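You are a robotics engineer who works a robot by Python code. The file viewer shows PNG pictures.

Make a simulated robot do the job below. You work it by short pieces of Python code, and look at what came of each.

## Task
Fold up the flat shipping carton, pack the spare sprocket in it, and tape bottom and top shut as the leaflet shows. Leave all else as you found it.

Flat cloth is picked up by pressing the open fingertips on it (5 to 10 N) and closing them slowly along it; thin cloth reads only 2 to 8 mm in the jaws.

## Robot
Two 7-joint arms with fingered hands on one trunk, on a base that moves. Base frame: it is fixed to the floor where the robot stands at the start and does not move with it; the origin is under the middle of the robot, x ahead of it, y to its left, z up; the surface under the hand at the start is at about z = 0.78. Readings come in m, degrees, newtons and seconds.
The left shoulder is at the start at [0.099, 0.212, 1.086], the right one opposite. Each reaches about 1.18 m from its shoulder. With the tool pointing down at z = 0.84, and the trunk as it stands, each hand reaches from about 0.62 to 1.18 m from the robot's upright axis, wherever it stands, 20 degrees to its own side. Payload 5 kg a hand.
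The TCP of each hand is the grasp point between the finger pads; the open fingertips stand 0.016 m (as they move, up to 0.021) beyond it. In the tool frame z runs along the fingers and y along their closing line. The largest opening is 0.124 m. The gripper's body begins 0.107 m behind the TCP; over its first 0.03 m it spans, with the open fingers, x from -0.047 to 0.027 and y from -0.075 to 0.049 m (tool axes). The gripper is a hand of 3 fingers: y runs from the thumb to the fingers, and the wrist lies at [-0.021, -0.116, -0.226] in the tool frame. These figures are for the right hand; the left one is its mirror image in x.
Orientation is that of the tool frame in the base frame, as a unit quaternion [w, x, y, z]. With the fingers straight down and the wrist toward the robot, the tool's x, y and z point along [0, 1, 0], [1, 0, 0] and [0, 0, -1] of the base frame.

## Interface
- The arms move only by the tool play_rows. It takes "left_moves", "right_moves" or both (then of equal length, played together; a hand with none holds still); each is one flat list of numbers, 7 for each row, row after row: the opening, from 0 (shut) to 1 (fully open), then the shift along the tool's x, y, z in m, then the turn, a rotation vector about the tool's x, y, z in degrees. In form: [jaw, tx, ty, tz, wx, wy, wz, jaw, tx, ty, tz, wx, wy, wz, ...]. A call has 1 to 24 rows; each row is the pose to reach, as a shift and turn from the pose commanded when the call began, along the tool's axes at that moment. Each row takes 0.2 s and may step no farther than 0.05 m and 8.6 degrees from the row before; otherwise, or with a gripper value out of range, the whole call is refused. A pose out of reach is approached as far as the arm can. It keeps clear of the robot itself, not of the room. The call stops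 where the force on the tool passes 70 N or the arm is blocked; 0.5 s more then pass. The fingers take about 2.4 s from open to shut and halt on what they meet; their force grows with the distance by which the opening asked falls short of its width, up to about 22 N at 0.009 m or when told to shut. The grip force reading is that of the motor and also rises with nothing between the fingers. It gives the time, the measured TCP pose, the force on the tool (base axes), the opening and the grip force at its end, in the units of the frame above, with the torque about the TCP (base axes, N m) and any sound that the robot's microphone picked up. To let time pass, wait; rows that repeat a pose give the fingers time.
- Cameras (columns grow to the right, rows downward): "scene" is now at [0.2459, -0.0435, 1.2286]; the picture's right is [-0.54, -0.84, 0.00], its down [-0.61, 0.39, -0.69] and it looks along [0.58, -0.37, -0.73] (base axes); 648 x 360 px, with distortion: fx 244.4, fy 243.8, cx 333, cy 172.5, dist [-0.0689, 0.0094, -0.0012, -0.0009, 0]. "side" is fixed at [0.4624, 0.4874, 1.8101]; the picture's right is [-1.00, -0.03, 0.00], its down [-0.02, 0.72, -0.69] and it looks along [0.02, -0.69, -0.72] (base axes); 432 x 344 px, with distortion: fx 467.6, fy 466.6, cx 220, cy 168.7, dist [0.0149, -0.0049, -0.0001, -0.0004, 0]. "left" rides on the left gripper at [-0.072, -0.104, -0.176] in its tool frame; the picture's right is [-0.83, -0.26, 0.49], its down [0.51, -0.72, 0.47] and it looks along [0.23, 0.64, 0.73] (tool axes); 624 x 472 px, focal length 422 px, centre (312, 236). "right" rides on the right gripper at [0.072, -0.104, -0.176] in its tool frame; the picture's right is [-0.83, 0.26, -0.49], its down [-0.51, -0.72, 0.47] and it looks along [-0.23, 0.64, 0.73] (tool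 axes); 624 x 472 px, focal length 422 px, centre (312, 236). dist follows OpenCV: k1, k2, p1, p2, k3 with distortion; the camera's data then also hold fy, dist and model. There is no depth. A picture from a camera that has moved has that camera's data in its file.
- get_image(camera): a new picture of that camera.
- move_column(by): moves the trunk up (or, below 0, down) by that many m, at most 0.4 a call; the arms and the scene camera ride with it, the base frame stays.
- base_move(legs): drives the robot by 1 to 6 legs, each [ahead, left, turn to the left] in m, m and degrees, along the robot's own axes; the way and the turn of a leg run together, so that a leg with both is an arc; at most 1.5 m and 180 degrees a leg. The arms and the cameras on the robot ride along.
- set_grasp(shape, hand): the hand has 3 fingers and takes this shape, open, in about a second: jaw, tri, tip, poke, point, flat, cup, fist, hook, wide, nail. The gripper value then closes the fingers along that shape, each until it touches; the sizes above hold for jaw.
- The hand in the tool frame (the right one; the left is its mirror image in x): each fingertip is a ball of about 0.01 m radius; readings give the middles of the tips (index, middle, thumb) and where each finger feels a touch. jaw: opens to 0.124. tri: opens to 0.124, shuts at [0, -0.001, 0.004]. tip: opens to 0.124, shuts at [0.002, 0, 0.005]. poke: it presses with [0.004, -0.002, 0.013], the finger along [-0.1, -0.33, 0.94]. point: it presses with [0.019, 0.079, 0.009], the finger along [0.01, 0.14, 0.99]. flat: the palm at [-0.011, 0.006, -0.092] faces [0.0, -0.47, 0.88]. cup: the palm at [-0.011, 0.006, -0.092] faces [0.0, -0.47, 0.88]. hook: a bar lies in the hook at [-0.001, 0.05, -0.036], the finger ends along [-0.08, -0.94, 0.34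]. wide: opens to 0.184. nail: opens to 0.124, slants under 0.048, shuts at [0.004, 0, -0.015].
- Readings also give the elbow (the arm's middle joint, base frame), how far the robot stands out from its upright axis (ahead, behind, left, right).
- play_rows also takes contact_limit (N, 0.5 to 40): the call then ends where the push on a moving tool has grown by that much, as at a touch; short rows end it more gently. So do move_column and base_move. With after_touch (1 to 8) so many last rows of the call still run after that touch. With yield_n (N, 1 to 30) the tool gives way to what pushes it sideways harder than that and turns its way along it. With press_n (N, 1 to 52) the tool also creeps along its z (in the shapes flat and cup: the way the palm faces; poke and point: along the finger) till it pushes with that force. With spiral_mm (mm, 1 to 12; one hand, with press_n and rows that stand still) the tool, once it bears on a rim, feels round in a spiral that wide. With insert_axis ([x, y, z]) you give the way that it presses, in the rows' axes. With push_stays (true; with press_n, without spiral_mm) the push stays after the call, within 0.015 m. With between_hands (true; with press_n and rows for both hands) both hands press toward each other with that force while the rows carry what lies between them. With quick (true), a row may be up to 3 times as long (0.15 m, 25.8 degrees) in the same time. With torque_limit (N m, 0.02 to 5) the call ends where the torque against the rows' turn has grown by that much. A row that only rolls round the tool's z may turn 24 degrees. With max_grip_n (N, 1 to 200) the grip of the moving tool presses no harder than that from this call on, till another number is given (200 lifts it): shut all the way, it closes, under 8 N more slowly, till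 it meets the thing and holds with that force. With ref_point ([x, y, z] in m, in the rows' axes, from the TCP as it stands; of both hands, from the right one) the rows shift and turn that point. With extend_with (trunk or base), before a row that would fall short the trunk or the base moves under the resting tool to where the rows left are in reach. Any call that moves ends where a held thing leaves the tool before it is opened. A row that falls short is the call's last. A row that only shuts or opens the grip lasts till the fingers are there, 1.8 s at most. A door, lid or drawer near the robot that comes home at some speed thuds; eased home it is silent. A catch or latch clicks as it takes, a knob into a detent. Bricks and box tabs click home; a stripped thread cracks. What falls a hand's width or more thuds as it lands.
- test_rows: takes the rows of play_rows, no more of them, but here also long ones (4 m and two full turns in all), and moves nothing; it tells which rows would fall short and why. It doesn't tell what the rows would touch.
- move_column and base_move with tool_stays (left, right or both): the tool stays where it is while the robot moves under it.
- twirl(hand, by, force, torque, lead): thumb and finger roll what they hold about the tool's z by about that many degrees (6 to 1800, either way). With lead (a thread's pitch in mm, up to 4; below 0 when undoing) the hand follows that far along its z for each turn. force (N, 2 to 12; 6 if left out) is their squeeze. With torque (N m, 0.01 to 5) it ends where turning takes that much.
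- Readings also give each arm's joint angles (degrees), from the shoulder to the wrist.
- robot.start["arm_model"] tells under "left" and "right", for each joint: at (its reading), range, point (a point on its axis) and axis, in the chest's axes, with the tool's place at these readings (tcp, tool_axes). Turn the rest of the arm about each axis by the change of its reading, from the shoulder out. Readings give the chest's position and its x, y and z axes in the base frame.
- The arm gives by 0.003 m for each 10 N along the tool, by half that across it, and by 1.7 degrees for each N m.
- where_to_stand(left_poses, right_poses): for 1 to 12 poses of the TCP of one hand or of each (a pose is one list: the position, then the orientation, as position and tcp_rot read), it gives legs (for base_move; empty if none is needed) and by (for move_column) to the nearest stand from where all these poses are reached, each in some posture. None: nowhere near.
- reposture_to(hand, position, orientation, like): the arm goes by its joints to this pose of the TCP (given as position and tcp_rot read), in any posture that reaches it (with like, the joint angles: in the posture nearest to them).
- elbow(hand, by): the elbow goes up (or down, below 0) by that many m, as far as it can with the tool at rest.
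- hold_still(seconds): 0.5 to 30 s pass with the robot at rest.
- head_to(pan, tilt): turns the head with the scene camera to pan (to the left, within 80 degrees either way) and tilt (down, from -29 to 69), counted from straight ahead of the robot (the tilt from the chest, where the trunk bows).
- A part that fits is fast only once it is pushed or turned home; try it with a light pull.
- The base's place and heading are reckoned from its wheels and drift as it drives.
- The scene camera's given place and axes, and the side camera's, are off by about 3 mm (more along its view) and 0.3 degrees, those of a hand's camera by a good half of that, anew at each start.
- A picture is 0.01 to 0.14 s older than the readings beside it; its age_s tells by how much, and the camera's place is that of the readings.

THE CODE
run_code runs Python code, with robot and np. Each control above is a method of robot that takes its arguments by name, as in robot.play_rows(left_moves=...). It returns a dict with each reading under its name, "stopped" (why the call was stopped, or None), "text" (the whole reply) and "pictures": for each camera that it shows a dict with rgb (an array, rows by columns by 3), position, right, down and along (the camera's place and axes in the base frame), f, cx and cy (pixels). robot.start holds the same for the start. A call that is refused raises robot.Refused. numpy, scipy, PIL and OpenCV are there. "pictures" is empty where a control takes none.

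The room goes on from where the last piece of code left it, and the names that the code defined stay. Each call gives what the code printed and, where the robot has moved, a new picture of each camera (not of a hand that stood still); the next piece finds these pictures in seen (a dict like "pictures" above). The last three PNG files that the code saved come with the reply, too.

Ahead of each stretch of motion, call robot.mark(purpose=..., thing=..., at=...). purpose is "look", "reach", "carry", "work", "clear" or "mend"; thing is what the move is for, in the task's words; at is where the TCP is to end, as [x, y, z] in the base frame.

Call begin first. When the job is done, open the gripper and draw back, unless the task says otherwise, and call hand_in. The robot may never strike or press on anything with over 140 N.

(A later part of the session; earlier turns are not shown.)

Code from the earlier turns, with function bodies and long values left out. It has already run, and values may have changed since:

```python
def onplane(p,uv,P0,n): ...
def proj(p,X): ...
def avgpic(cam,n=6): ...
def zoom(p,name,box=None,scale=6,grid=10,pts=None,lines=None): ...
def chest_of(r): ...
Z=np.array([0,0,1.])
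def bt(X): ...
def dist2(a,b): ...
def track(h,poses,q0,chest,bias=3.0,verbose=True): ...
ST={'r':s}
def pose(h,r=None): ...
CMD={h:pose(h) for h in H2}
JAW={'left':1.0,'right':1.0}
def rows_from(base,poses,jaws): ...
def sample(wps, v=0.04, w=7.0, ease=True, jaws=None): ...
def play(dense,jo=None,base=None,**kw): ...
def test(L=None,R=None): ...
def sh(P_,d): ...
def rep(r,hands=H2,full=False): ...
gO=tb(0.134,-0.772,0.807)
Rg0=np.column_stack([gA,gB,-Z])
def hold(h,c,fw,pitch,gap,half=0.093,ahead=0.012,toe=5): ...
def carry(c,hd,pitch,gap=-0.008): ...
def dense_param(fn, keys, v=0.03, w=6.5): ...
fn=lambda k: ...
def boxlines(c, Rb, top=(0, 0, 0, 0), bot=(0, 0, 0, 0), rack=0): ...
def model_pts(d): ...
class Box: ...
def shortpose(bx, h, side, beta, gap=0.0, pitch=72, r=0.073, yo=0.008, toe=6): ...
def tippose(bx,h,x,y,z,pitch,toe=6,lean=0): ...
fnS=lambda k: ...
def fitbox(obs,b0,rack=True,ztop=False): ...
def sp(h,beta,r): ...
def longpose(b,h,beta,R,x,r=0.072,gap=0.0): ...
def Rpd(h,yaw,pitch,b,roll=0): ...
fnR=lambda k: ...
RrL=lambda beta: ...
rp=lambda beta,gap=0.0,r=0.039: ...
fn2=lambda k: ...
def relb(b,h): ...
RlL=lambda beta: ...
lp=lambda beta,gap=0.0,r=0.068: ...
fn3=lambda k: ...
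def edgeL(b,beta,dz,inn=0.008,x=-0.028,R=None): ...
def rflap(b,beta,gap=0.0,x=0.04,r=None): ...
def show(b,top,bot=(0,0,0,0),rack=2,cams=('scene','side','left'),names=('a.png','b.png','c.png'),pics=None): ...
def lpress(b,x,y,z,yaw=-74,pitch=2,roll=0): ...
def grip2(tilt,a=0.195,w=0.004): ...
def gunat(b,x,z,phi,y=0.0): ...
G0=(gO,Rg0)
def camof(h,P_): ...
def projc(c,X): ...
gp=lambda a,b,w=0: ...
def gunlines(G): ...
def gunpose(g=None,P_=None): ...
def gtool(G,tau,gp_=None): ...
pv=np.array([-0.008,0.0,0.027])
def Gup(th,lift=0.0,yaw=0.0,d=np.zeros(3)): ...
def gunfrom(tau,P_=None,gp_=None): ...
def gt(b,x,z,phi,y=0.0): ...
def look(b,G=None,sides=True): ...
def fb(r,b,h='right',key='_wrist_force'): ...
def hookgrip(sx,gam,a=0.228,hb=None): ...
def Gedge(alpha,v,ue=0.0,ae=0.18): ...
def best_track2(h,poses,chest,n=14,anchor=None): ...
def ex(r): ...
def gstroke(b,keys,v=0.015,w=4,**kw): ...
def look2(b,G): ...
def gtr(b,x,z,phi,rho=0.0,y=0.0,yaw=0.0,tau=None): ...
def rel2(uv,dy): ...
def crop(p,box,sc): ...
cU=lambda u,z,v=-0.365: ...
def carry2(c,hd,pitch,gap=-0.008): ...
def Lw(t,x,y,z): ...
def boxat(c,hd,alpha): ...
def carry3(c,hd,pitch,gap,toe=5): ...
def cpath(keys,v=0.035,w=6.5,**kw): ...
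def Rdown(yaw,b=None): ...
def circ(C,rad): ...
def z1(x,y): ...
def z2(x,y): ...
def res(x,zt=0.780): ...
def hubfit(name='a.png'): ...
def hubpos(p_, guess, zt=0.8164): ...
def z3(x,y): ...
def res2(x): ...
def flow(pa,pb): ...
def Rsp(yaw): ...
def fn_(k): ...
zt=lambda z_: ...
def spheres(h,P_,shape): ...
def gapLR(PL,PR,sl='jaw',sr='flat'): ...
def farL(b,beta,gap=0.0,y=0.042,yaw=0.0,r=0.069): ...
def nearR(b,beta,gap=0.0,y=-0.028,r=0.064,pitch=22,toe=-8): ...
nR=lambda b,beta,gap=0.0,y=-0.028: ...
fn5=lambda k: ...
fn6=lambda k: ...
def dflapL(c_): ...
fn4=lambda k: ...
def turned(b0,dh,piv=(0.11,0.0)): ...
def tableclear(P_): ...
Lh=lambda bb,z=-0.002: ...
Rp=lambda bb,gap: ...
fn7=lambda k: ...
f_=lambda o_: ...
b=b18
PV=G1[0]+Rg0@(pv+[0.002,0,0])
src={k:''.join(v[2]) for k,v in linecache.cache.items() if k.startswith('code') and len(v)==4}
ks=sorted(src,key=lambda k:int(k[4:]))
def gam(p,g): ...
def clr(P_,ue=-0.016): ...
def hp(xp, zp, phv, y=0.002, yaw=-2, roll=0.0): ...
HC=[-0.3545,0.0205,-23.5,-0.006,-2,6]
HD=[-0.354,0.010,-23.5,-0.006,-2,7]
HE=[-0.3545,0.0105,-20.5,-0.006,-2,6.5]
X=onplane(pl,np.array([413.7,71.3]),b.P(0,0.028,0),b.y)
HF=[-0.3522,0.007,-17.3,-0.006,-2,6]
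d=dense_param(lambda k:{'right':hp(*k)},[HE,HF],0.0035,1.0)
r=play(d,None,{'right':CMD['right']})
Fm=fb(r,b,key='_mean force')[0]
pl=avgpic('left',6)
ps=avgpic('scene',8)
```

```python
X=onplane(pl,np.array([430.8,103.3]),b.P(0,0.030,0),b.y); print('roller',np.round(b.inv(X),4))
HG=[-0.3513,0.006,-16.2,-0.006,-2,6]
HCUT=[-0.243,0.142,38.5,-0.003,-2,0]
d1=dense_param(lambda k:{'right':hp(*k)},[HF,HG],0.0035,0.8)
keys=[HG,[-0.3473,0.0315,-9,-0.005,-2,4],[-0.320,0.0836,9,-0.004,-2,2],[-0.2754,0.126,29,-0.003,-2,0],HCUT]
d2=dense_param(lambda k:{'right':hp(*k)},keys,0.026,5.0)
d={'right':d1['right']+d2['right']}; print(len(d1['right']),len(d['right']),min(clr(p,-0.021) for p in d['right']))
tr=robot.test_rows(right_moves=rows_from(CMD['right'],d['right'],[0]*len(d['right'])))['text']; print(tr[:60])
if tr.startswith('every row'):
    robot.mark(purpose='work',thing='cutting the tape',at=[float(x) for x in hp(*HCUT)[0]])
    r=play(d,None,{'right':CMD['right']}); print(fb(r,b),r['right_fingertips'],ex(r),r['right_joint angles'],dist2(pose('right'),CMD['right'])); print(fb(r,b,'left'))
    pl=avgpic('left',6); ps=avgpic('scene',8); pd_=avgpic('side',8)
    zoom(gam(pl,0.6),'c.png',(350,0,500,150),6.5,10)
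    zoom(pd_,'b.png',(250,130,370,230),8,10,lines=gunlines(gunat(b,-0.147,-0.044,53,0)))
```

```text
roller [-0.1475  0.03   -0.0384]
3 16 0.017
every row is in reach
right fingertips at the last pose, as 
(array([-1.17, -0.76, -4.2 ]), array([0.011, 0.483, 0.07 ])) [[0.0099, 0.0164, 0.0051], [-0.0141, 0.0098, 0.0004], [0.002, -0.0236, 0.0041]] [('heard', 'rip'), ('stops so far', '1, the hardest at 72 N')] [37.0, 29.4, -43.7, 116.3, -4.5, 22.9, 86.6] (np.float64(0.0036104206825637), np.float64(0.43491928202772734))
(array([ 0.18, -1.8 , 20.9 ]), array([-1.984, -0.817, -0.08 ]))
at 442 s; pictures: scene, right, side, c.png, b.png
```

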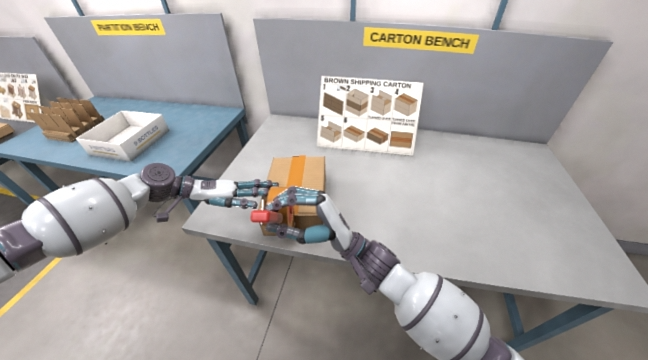

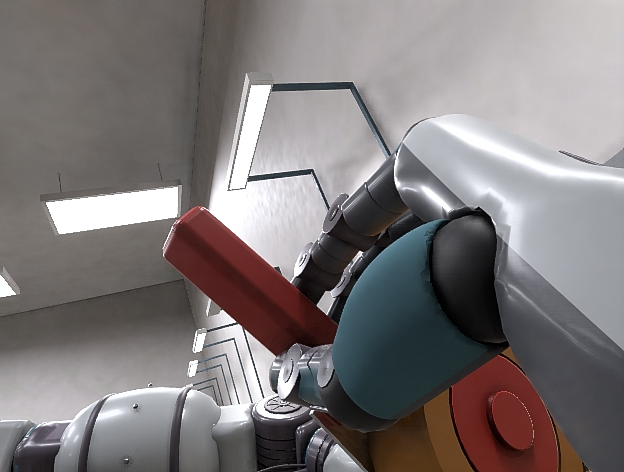

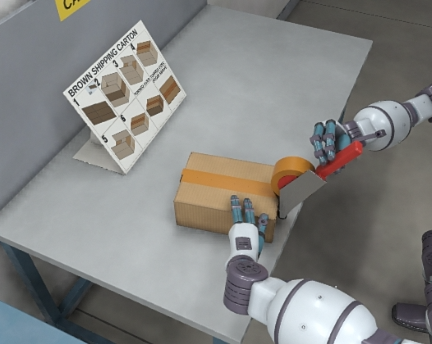

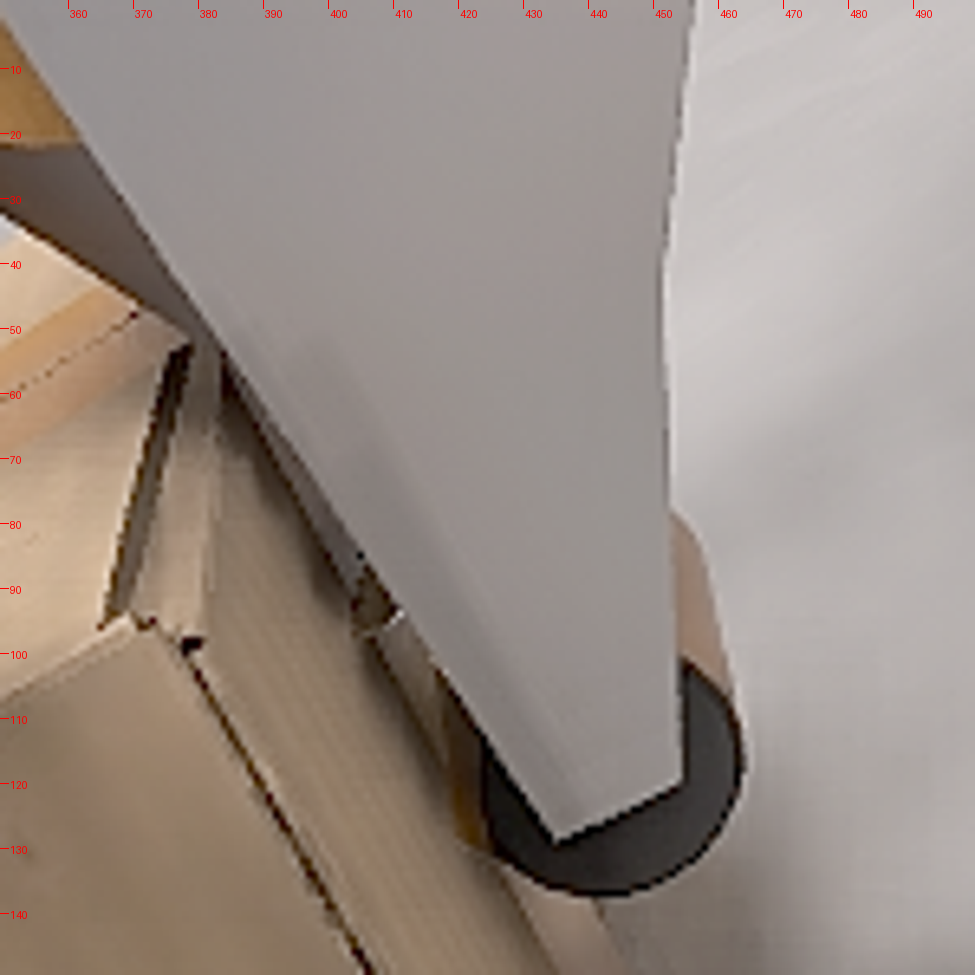

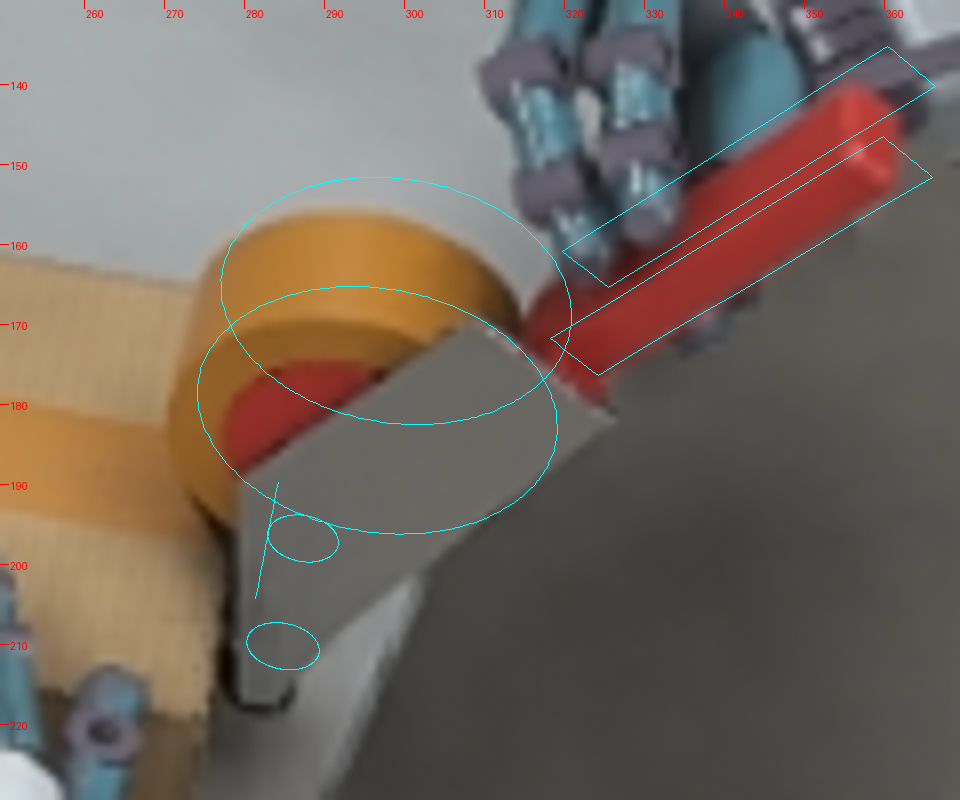

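```python
X=onplane(pl,np.array([443.0,117.5]),b.P(0,0.026,0),b.y); print('roller',np.round(b.inv(X),4))
HCUT2=[-0.240,0.150,37.5,-0.005,-2,0]
d=dense_param(lambda k:{'right':hp(*k)},[HCUT,HCUT2],0.004,1.0); d['right']+=[d['right'][-1]]
r=play(d,None,{'right':CMD['right']}); print(fb(r,b),r['right_fingertips'],ex(r))
pl=avgpic('left',6)
zoom(gam(pl,0.6),'c.png',(350,0,500,150),6.5,10)
```

```text
roller [-0.1497  0.026  -0.0518]
(array([-1.65,  0.57, -4.4 ]), array([-0.057,  0.56 ,  0.03 ])) [[0.0099, 0.0164, 0.0051], [-0.0141, 0.0092, -0.0003], [0.002, -0.0236, 0.0041]] [('stops so far', '1, the hardest at 72 N')]
at 443 s; pictures: scene, right, side, c.png
```

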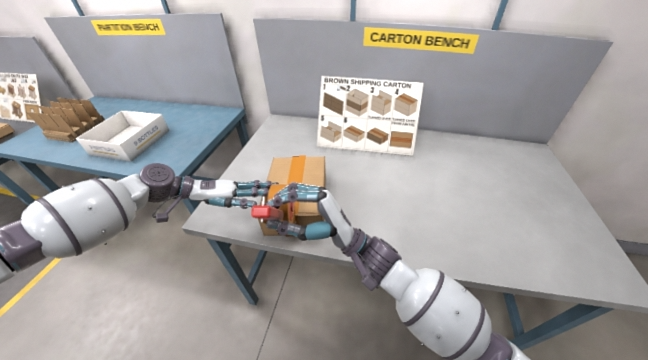

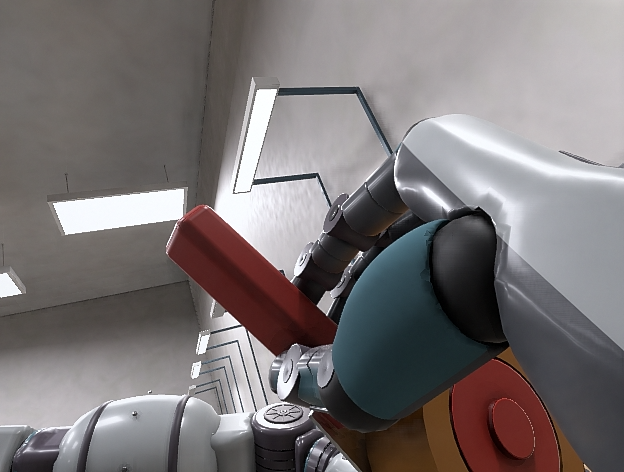

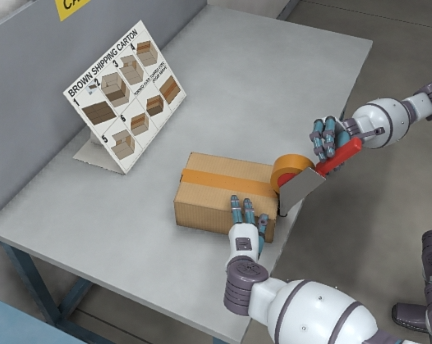

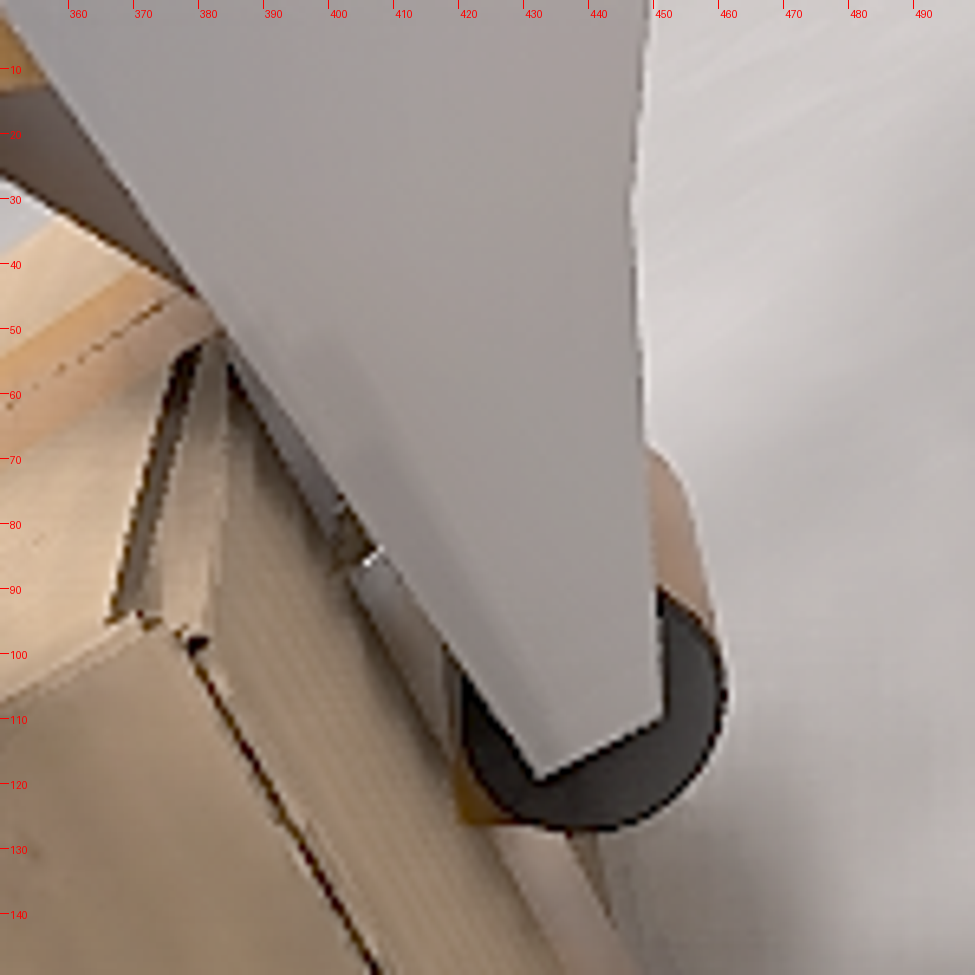

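```python
HCUT3=[-0.238,0.151,34.5,-0.007,-1,0]
d=dense_param(lambda k:{'right':hp(*k)},[HCUT2,HCUT3],0.004,1.5); d['right']+=[d['right'][-1]]
r=play(d,None,{'right':CMD['right']}); print(fb(r,b),r['right_fingertips'],ex(r))
pl=avgpic('left',6)
zoom(gam(pl,0.6),'c.png',(350,0,500,150),6.5,10)
```

```text
(array([-4.15,  1.27, -3.4 ]), array([0.003, 0.614, 0.09 ])) [[0.0099, 0.0164, 0.0051], [-0.0144, 0.0077, 0.0005], [0.0033, -0.0239, 0.0044]] [('heard', 'snap'), ('stops so far', '1, the hardest at 72 N')]
at 444 s; pictures: scene, right, left, side, c.png
```

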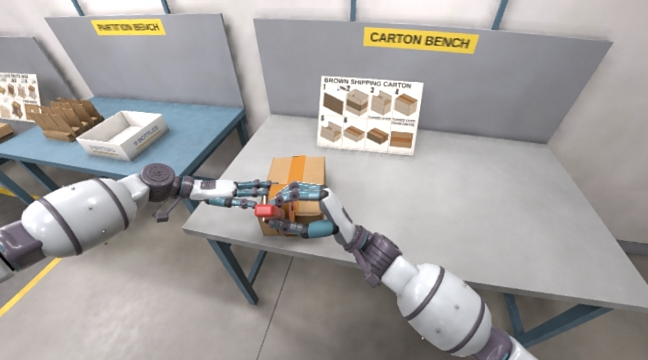

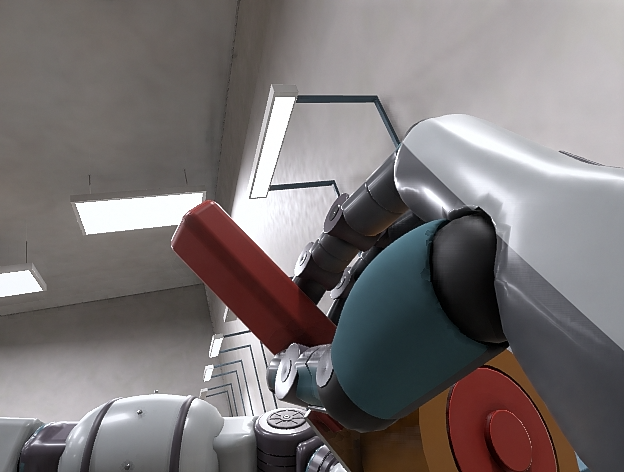

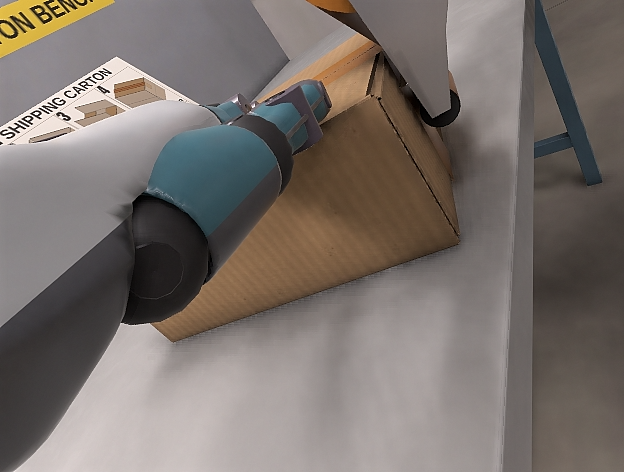

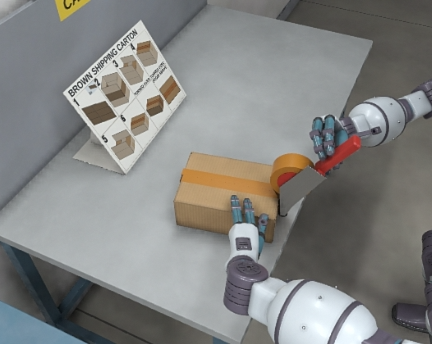

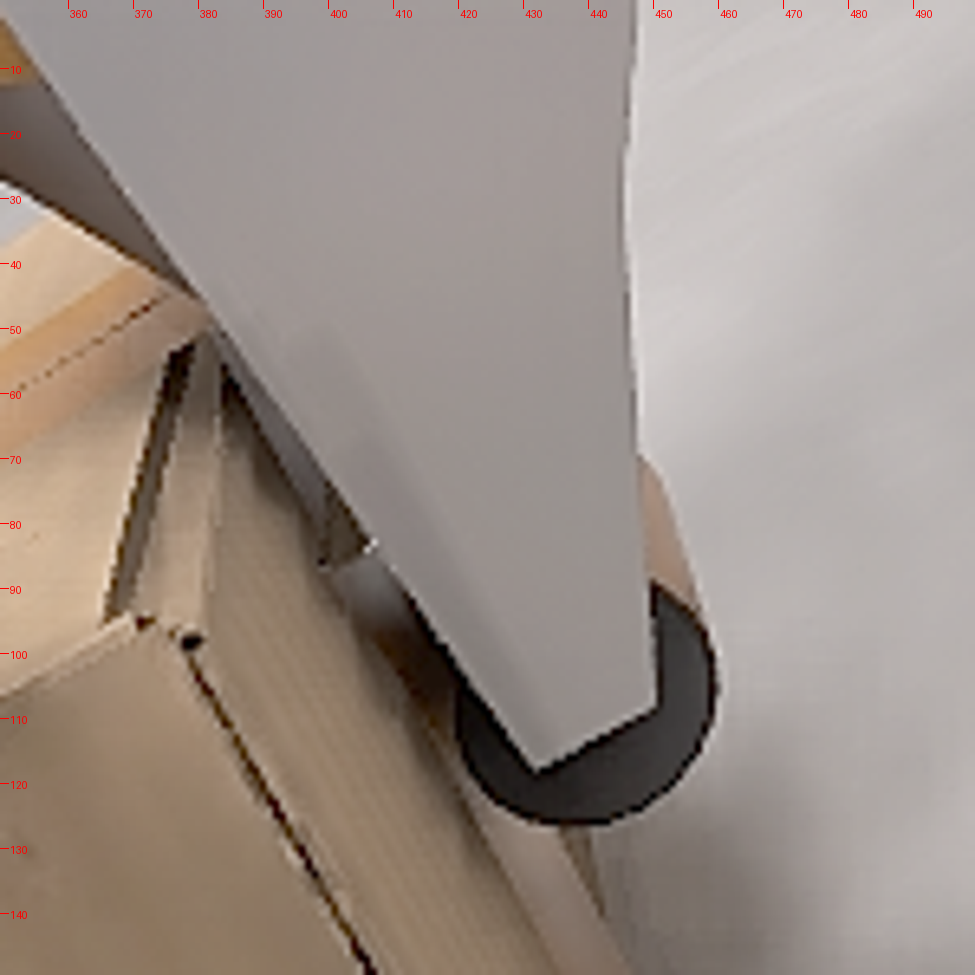

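```python
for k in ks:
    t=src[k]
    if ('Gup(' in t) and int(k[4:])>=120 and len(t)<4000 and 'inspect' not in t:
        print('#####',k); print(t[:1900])
print(np.round(bt(gO),4),np.round(Rg0,3),pv,np.round(bt(PV),4))
```

```text
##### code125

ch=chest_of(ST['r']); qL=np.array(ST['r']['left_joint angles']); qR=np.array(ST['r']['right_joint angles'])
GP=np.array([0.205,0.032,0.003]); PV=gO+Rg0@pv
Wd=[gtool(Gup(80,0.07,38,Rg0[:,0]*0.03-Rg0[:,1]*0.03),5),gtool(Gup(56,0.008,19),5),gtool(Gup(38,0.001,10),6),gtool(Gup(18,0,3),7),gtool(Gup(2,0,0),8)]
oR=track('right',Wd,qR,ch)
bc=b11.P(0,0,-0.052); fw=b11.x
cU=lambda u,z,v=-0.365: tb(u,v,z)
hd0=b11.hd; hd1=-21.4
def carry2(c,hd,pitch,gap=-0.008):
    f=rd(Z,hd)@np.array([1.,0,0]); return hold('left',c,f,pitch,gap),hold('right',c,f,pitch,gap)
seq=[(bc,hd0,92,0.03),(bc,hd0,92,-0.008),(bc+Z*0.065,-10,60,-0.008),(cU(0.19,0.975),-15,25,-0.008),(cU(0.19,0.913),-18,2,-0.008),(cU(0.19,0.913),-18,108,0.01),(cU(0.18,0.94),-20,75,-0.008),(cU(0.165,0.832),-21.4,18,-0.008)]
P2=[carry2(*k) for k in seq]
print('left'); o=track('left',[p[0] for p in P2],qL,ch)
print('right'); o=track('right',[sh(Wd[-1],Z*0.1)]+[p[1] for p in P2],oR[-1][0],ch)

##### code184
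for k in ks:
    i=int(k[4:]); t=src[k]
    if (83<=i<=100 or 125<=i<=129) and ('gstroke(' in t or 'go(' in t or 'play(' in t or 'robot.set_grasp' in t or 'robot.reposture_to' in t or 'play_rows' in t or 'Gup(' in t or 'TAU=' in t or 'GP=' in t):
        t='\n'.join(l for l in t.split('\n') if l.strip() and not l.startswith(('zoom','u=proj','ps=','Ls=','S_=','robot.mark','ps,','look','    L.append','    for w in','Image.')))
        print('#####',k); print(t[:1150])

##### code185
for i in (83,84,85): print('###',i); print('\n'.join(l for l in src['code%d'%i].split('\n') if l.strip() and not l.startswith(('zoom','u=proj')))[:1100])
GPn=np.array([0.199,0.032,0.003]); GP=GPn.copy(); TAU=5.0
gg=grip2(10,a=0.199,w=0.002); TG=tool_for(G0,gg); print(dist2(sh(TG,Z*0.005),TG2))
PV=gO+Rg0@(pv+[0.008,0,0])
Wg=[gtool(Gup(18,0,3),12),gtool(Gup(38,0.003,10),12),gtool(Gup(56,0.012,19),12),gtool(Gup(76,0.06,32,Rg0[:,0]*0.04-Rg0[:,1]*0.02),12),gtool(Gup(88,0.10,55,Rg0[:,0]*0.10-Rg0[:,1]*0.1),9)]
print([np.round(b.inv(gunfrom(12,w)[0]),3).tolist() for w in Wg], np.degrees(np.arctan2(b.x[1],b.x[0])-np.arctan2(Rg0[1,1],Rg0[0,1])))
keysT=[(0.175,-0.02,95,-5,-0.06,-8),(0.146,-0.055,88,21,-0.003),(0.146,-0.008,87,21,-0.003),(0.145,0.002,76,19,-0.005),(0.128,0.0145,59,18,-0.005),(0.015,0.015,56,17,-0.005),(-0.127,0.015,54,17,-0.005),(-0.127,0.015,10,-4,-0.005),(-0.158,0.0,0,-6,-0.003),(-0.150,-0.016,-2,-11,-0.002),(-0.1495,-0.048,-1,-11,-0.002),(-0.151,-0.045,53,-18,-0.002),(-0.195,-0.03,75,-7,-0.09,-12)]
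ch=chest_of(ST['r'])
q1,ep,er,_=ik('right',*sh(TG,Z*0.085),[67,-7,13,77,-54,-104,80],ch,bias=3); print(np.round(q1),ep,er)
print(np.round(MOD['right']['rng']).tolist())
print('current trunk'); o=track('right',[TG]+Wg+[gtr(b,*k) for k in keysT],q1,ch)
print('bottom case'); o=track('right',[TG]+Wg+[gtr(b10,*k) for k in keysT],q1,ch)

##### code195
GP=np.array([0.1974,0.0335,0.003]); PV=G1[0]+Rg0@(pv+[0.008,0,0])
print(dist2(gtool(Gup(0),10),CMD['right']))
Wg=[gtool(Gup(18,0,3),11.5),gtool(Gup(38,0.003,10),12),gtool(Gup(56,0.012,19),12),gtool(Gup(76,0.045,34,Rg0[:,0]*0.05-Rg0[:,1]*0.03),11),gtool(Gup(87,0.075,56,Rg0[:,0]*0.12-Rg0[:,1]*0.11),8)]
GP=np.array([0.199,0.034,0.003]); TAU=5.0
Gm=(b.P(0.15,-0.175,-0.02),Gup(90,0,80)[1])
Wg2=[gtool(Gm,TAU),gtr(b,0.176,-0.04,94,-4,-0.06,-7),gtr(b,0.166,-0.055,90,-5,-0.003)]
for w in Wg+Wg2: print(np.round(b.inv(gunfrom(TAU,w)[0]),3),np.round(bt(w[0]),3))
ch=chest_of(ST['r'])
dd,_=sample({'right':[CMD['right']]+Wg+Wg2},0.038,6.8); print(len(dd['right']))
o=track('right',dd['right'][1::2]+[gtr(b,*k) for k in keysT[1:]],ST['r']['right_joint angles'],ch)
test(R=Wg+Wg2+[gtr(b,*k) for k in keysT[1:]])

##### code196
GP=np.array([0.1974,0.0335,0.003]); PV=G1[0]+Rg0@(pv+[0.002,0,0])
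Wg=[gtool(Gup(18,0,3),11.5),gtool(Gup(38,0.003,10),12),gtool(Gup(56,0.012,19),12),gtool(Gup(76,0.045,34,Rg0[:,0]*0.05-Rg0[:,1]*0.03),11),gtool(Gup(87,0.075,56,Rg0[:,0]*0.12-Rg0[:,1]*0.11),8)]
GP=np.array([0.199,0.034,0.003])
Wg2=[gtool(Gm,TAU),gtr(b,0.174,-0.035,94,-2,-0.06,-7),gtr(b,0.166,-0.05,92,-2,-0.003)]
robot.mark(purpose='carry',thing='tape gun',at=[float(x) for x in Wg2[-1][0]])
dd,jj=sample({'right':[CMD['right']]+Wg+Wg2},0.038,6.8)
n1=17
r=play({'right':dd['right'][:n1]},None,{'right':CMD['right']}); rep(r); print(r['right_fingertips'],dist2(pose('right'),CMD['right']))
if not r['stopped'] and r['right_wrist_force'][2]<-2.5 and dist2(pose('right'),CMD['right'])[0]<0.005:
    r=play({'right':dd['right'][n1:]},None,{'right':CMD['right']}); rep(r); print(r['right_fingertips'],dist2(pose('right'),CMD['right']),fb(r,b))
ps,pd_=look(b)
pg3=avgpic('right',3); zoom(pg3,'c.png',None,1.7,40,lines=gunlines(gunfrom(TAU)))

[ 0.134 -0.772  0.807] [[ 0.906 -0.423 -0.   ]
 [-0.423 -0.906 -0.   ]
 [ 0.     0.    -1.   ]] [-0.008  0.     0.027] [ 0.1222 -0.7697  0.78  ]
at 444 s; pictures: none, as the robot has not moved
```

```python
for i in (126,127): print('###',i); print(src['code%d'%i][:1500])
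GP=np.array([0.208,0.035,0.003]); TAU=5.0
PV=gO+Rg0@(pv+[0.005,0,0])
Ww=[gtr(b,-0.178,-0.040,58,-13,-0.008,-2),gtr(b,-0.190,-0.028,74,-8,-0.10,-12),gtr(b,-0.145,-0.020,88,-5,-0.25,-32)]
GP=np.array([0.208,0.033,0.003])
Wd=[gtool(Gup(78,0.06,38,Rg0[:,0]*0.03-Rg0[:,1]*0.03),5),gtool(Gup(56,0.008,19),5),gtool(Gup(38,0.001,10),6),gtool(Gup(18,0,3),7),gtool(Gup(2,0,0),8)]
for w in [CMD['right']]+Ww+Wd: 
    G_=gunfrom(5,w); print(np.round(bt(G_[0]),3),np.round(b.inv(G_[0]),3),'tcp',np.round(bt(w[0]),3),'a',np.round(G_[1][:,0],2),'w',np.round(G_[1][:,2],2))
ch=chest_of(ST['r'])
dd,_=sample({'right':[CMD['right']]+Ww+Wd},0.038,6.8); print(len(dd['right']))
o=track('right',dd['right'][1::2],ST['r']['right_joint angles'],ch)
test(R=Ww+Wd)
```

```text
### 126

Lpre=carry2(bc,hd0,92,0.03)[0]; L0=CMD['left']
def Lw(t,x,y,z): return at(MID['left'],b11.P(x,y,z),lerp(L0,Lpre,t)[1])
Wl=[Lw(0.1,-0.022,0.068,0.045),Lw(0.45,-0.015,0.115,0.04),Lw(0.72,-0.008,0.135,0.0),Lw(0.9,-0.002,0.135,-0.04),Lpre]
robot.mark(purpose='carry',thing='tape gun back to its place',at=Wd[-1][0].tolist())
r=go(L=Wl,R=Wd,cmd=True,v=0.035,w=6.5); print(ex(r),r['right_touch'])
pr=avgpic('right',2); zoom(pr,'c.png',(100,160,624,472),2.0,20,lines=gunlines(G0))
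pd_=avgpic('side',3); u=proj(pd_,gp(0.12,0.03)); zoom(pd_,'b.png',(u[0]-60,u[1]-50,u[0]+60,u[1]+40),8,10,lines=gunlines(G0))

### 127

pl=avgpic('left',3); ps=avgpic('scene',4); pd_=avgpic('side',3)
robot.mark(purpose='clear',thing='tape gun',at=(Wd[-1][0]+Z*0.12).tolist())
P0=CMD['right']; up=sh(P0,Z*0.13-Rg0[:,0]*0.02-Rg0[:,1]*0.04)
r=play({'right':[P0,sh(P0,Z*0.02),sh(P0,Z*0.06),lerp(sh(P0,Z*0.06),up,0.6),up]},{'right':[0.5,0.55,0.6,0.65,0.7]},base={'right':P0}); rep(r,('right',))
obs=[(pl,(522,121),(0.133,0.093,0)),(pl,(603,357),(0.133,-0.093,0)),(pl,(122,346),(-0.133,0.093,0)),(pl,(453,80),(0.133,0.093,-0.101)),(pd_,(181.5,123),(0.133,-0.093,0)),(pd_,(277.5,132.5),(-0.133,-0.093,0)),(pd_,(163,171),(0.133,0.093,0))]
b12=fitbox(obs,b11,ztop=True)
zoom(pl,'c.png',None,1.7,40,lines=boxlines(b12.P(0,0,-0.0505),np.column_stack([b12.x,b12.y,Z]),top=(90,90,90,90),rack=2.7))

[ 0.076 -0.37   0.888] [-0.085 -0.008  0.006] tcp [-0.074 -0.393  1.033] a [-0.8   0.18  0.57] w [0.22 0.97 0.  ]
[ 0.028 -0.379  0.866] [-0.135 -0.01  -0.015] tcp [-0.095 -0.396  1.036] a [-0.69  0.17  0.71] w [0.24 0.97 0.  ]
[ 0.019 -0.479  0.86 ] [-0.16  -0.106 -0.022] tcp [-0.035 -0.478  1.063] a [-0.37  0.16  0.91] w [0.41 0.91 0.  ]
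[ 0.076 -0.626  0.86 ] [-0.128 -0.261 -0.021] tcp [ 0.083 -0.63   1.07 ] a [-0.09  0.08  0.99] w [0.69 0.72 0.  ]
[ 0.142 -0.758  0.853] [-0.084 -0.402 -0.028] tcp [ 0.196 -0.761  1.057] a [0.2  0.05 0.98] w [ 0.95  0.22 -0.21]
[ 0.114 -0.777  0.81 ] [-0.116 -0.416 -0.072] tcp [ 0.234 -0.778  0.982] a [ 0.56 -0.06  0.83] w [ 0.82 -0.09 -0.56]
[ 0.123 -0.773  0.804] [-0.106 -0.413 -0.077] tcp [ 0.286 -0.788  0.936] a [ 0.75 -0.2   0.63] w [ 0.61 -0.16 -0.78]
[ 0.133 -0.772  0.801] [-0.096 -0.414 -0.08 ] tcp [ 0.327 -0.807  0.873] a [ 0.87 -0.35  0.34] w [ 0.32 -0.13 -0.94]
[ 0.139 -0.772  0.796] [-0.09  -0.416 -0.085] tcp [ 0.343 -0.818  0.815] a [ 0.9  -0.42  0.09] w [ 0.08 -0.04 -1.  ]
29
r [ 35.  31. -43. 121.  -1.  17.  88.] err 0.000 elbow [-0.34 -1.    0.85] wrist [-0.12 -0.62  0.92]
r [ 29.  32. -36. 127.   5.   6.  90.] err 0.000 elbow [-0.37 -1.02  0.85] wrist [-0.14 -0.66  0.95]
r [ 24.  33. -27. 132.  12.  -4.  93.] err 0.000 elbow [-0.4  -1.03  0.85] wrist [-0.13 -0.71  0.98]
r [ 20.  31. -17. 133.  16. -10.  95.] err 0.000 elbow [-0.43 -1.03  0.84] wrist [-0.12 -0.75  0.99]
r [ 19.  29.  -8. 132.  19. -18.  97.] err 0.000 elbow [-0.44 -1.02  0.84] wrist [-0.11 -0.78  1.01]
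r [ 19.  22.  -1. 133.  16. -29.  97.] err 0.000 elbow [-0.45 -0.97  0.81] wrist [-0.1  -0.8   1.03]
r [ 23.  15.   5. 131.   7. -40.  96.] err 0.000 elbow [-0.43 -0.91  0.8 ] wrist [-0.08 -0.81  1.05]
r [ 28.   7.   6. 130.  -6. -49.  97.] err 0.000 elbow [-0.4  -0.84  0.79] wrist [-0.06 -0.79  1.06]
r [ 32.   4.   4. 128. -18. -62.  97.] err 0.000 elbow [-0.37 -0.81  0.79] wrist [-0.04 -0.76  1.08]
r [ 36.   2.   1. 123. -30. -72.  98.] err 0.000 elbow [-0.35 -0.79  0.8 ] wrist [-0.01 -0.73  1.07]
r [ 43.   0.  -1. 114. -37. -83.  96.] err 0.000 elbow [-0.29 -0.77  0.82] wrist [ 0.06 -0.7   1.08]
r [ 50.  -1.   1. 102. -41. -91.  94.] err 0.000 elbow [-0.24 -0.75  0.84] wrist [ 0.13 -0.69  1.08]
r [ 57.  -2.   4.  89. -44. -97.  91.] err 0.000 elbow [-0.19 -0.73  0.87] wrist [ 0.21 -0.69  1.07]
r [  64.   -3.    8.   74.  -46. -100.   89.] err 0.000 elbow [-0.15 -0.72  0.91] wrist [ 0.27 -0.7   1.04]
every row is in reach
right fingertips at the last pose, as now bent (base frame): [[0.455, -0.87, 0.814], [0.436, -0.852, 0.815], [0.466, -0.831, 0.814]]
at 444 s; pictures: scene, side
```

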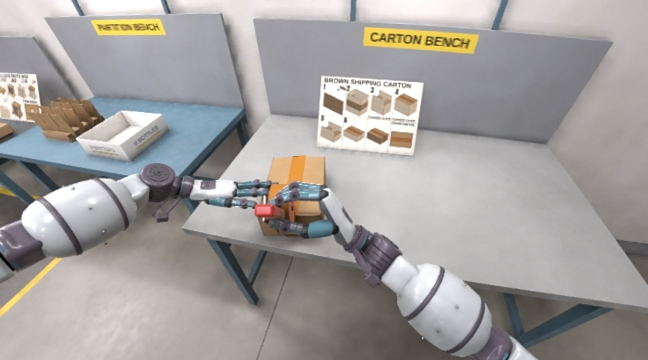

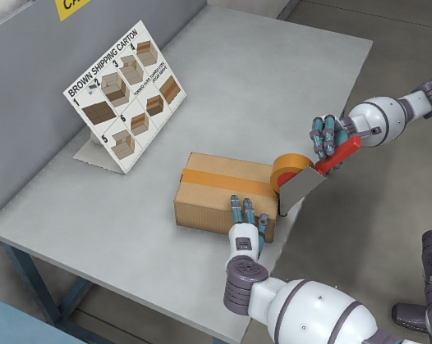

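```python
GP=np.array([0.208,0.035,0.003])
Ww=[gtr(b,-0.180,-0.040,58,-13,-0.010,-2),gtr(b,-0.195,-0.028,74,-8,-0.10,-12),gtr(b,-0.148,-0.018,88,-5,-0.25,-32)]
GP=np.array([0.208,0.033,0.003])
dd,_=sample({'right':[CMD['right']]+Ww+Wd},0.036,6.5); N=len(dd['right'])
L0=CMD['left']; L1=sh(L0,Z*0.035+b.y*0.008); L2=sh(L0,Z*0.11+b.y*0.12-b.x*0.04)
dl,_=sample({'left':[L0,L1,L2]},0.025,6.5); n0=4
dd['left']=[L0]*n0+dl['left']; dd['left']+=[dd['left'][-1]]*(N-len(dd['left'])); print(N,len(dl['left']))
n1=N-11
tr=robot.test_rows(left_moves=rows_from(CMD['left'],dd['left'][:n1],[JAW['left']]*n1),right_moves=rows_from(CMD['right'],dd['right'][:n1],[0]*n1))['text']; print(tr[:80])
print([np.round(bt(gunfrom(5,p)[0]),3).tolist() for p in dd['right'][n1-3:n1+4]])
if tr.startswith('every row'):
    robot.mark(purpose='carry',thing='tape gun back to its place',at=[float(x) for x in Wd[-1][0]])
    r=play({h:dd[h][:n1] for h in dd},None,dict(CMD)); rep(r); print(r['right_fingertips'],ex(r),dist2(pose('right'),CMD['right']))
    okk=(not r['stopped']) and dist2(pose('right'),CMD['right'])[0]<0.008
    if okk:
        r=play({'right':dd['right'][n1:]},None,{'right':CMD['right']}); rep(r); print(r['right_fingertips'],r['right_touch'],ex(r),dist2(pose('right'),CMD['right']))
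    pr=avgpic('right',2); zoom(pr,'c.png',(100,160,624,472),2.0,20,lines=gunlines(G0))
    pd_=avgpic('side',4); u=proj(pd_,gO+Rg0@np.array([0.12,0.03,0])); zoom(pd_,'b.png',(u[0]-60,u[1]-50,u[0]+60,u[1]+40),8,10,lines=gunlines(G0))
    ps=avgpic('scene',8); zoom(ps,'a.png',(245,145,340,245),10,10)
```

```text
31 9
every row is in reach
left fingertips at the last pose, as now bent (base frame)
[[0.138, -0.764, 0.85], [0.131, -0.77, 0.841], [0.123, -0.774, 0.829], [0.117, -0.775, 0.817], [0.113, -0.777, 0.809], [0.114, -0.776, 0.807], [0.119, -0.774, 0.805]]
l t=450.1 p [0.4023, -0.0473, 0.9172] F [-0.4, 0.5, -0.9] M [0.0, 0.06, 0.0] w 0.0001 g 0.0 q [ 77  76 -64  93 136 -57 -79]
r t=450.1 p [0.3528, -0.762, 1.0154] F [0.6, -0.6, -4.1] M [0.0, -0.11, 0.02] w 0.014 g 22.1 q [ 34  12  -3 127 -22 -70 107]
   touch [array([ 0.3605, -0.7702,  1.0207]), array([ 0.3487, -0.7658,  1.0028]), array([ 0.3559, -0.7458,  1.0121])]
   stops so far 1, the hardest at 72 N
[[0.0086, 0.013, 0.006], [-0.0154, 0.0109, 0.0014], [-0.0007, -0.0242, 0.0043]] [('stops so far', '1, the hardest at 72 N')] (np.float64(0.0013629090662204254), np.float64(0.4225787560379831))
l t=453.5 p [0.4021, -0.0469, 0.9175] F [0.3, -0.8, -0.1] M [-0.03, -0.01, -0.03] w 0.0001 g 0.0 q [ 77  76 -64  93 136 -57 -79]
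r t=453.5 p [0.4525, -0.8497, 0.8162] F [0.0, 0.6, 0.2] M [0.06, 0.11, -0.11] w 0.014 g 22.1 q [  66    8   -9   69  -28 -109   99]
   touch [array([ 0.4592, -0.8632,  0.8116]), array([ 0.4408, -0.8477,  0.8125]), array([ 0.4608, -0.8356,  0.8118])]
   stops so far 1, the hardest at 72 N
[[0.0085, 0.0155, 0.0042], [-0.0153, 0.0086, 0.0007], [0.0035, -0.023, 0.0045]] [[0.0109, 0.0093, 0.0065], [-0.0119, 0.0032, 0.0018], [0.0008, -0.0163, 0.0045]] [('stops so far', '1, the hardest at 72 N')] (np.float64(0.0017373714657891253), np.float64(0.8603287640724421))
at 454 s; pictures: scene, right, left, side, c.png, b.png, a.png
```

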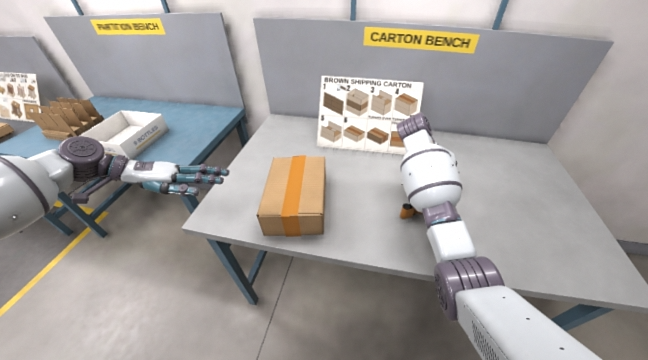

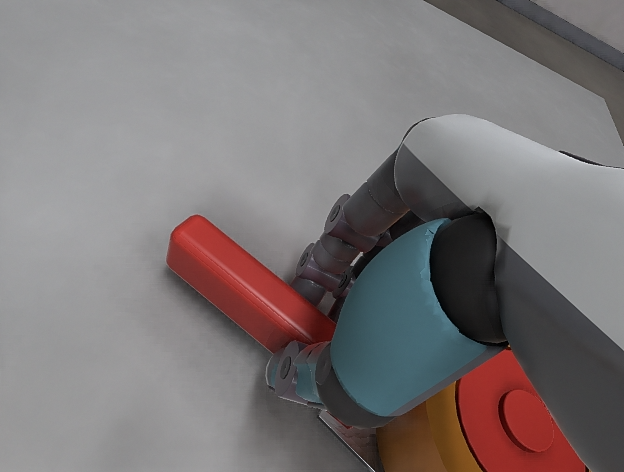

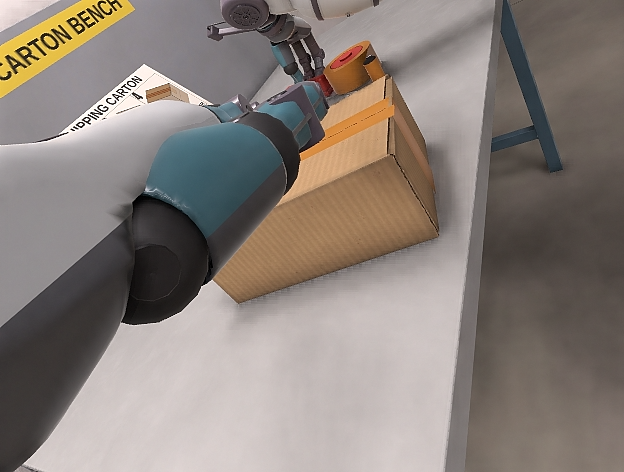

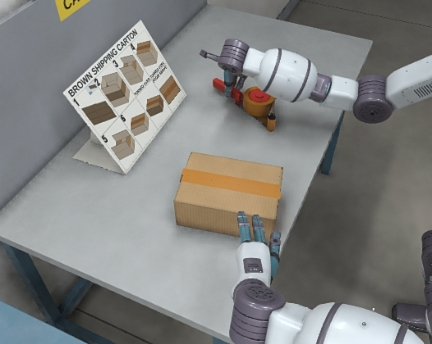

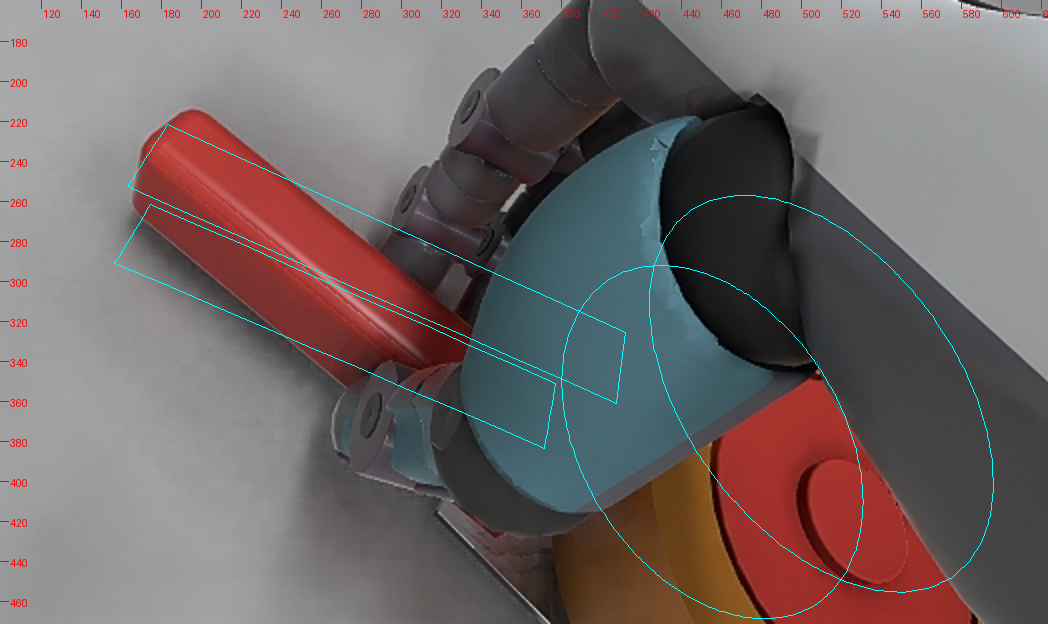

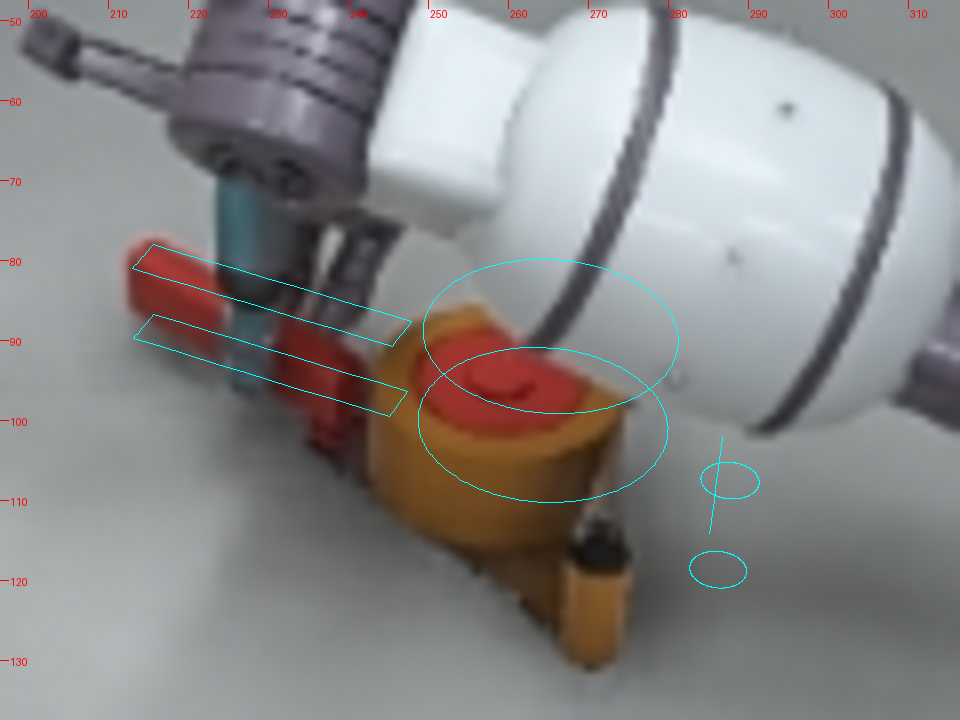

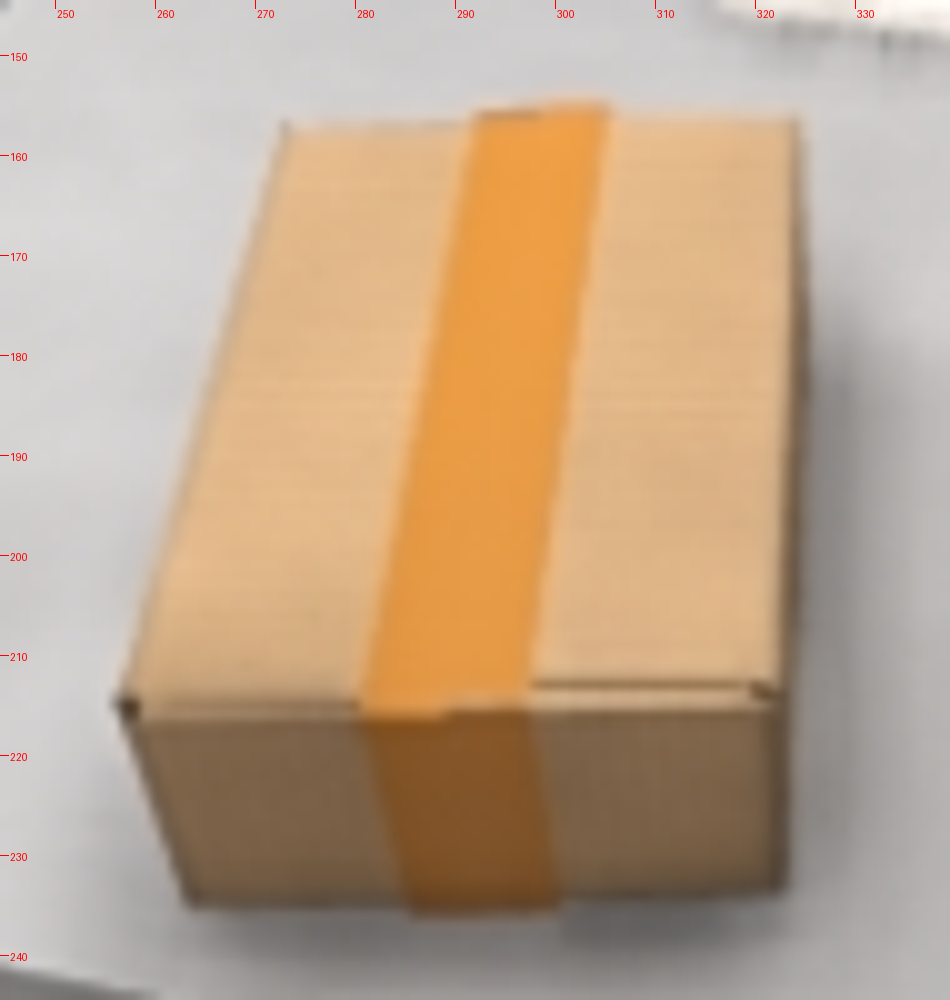

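```python
p0=robot.start['pictures']['side']; pd_=avgpic('side',8)
zoom(p0,'a.png',(200,60,310,140),9,5)
zoom(pd_,'b.png',(200,60,310,140),9,5)
print(np.round(proj(pd_,gO+Z*0.024),1), np.round(proj(pd_,gO+Rg0@np.array([0.105,0.0585,-0.026])),1))
```

```text
[287.8 107.6] [265.4  88.9]
at 454 s; pictures: a.png, b.png
```

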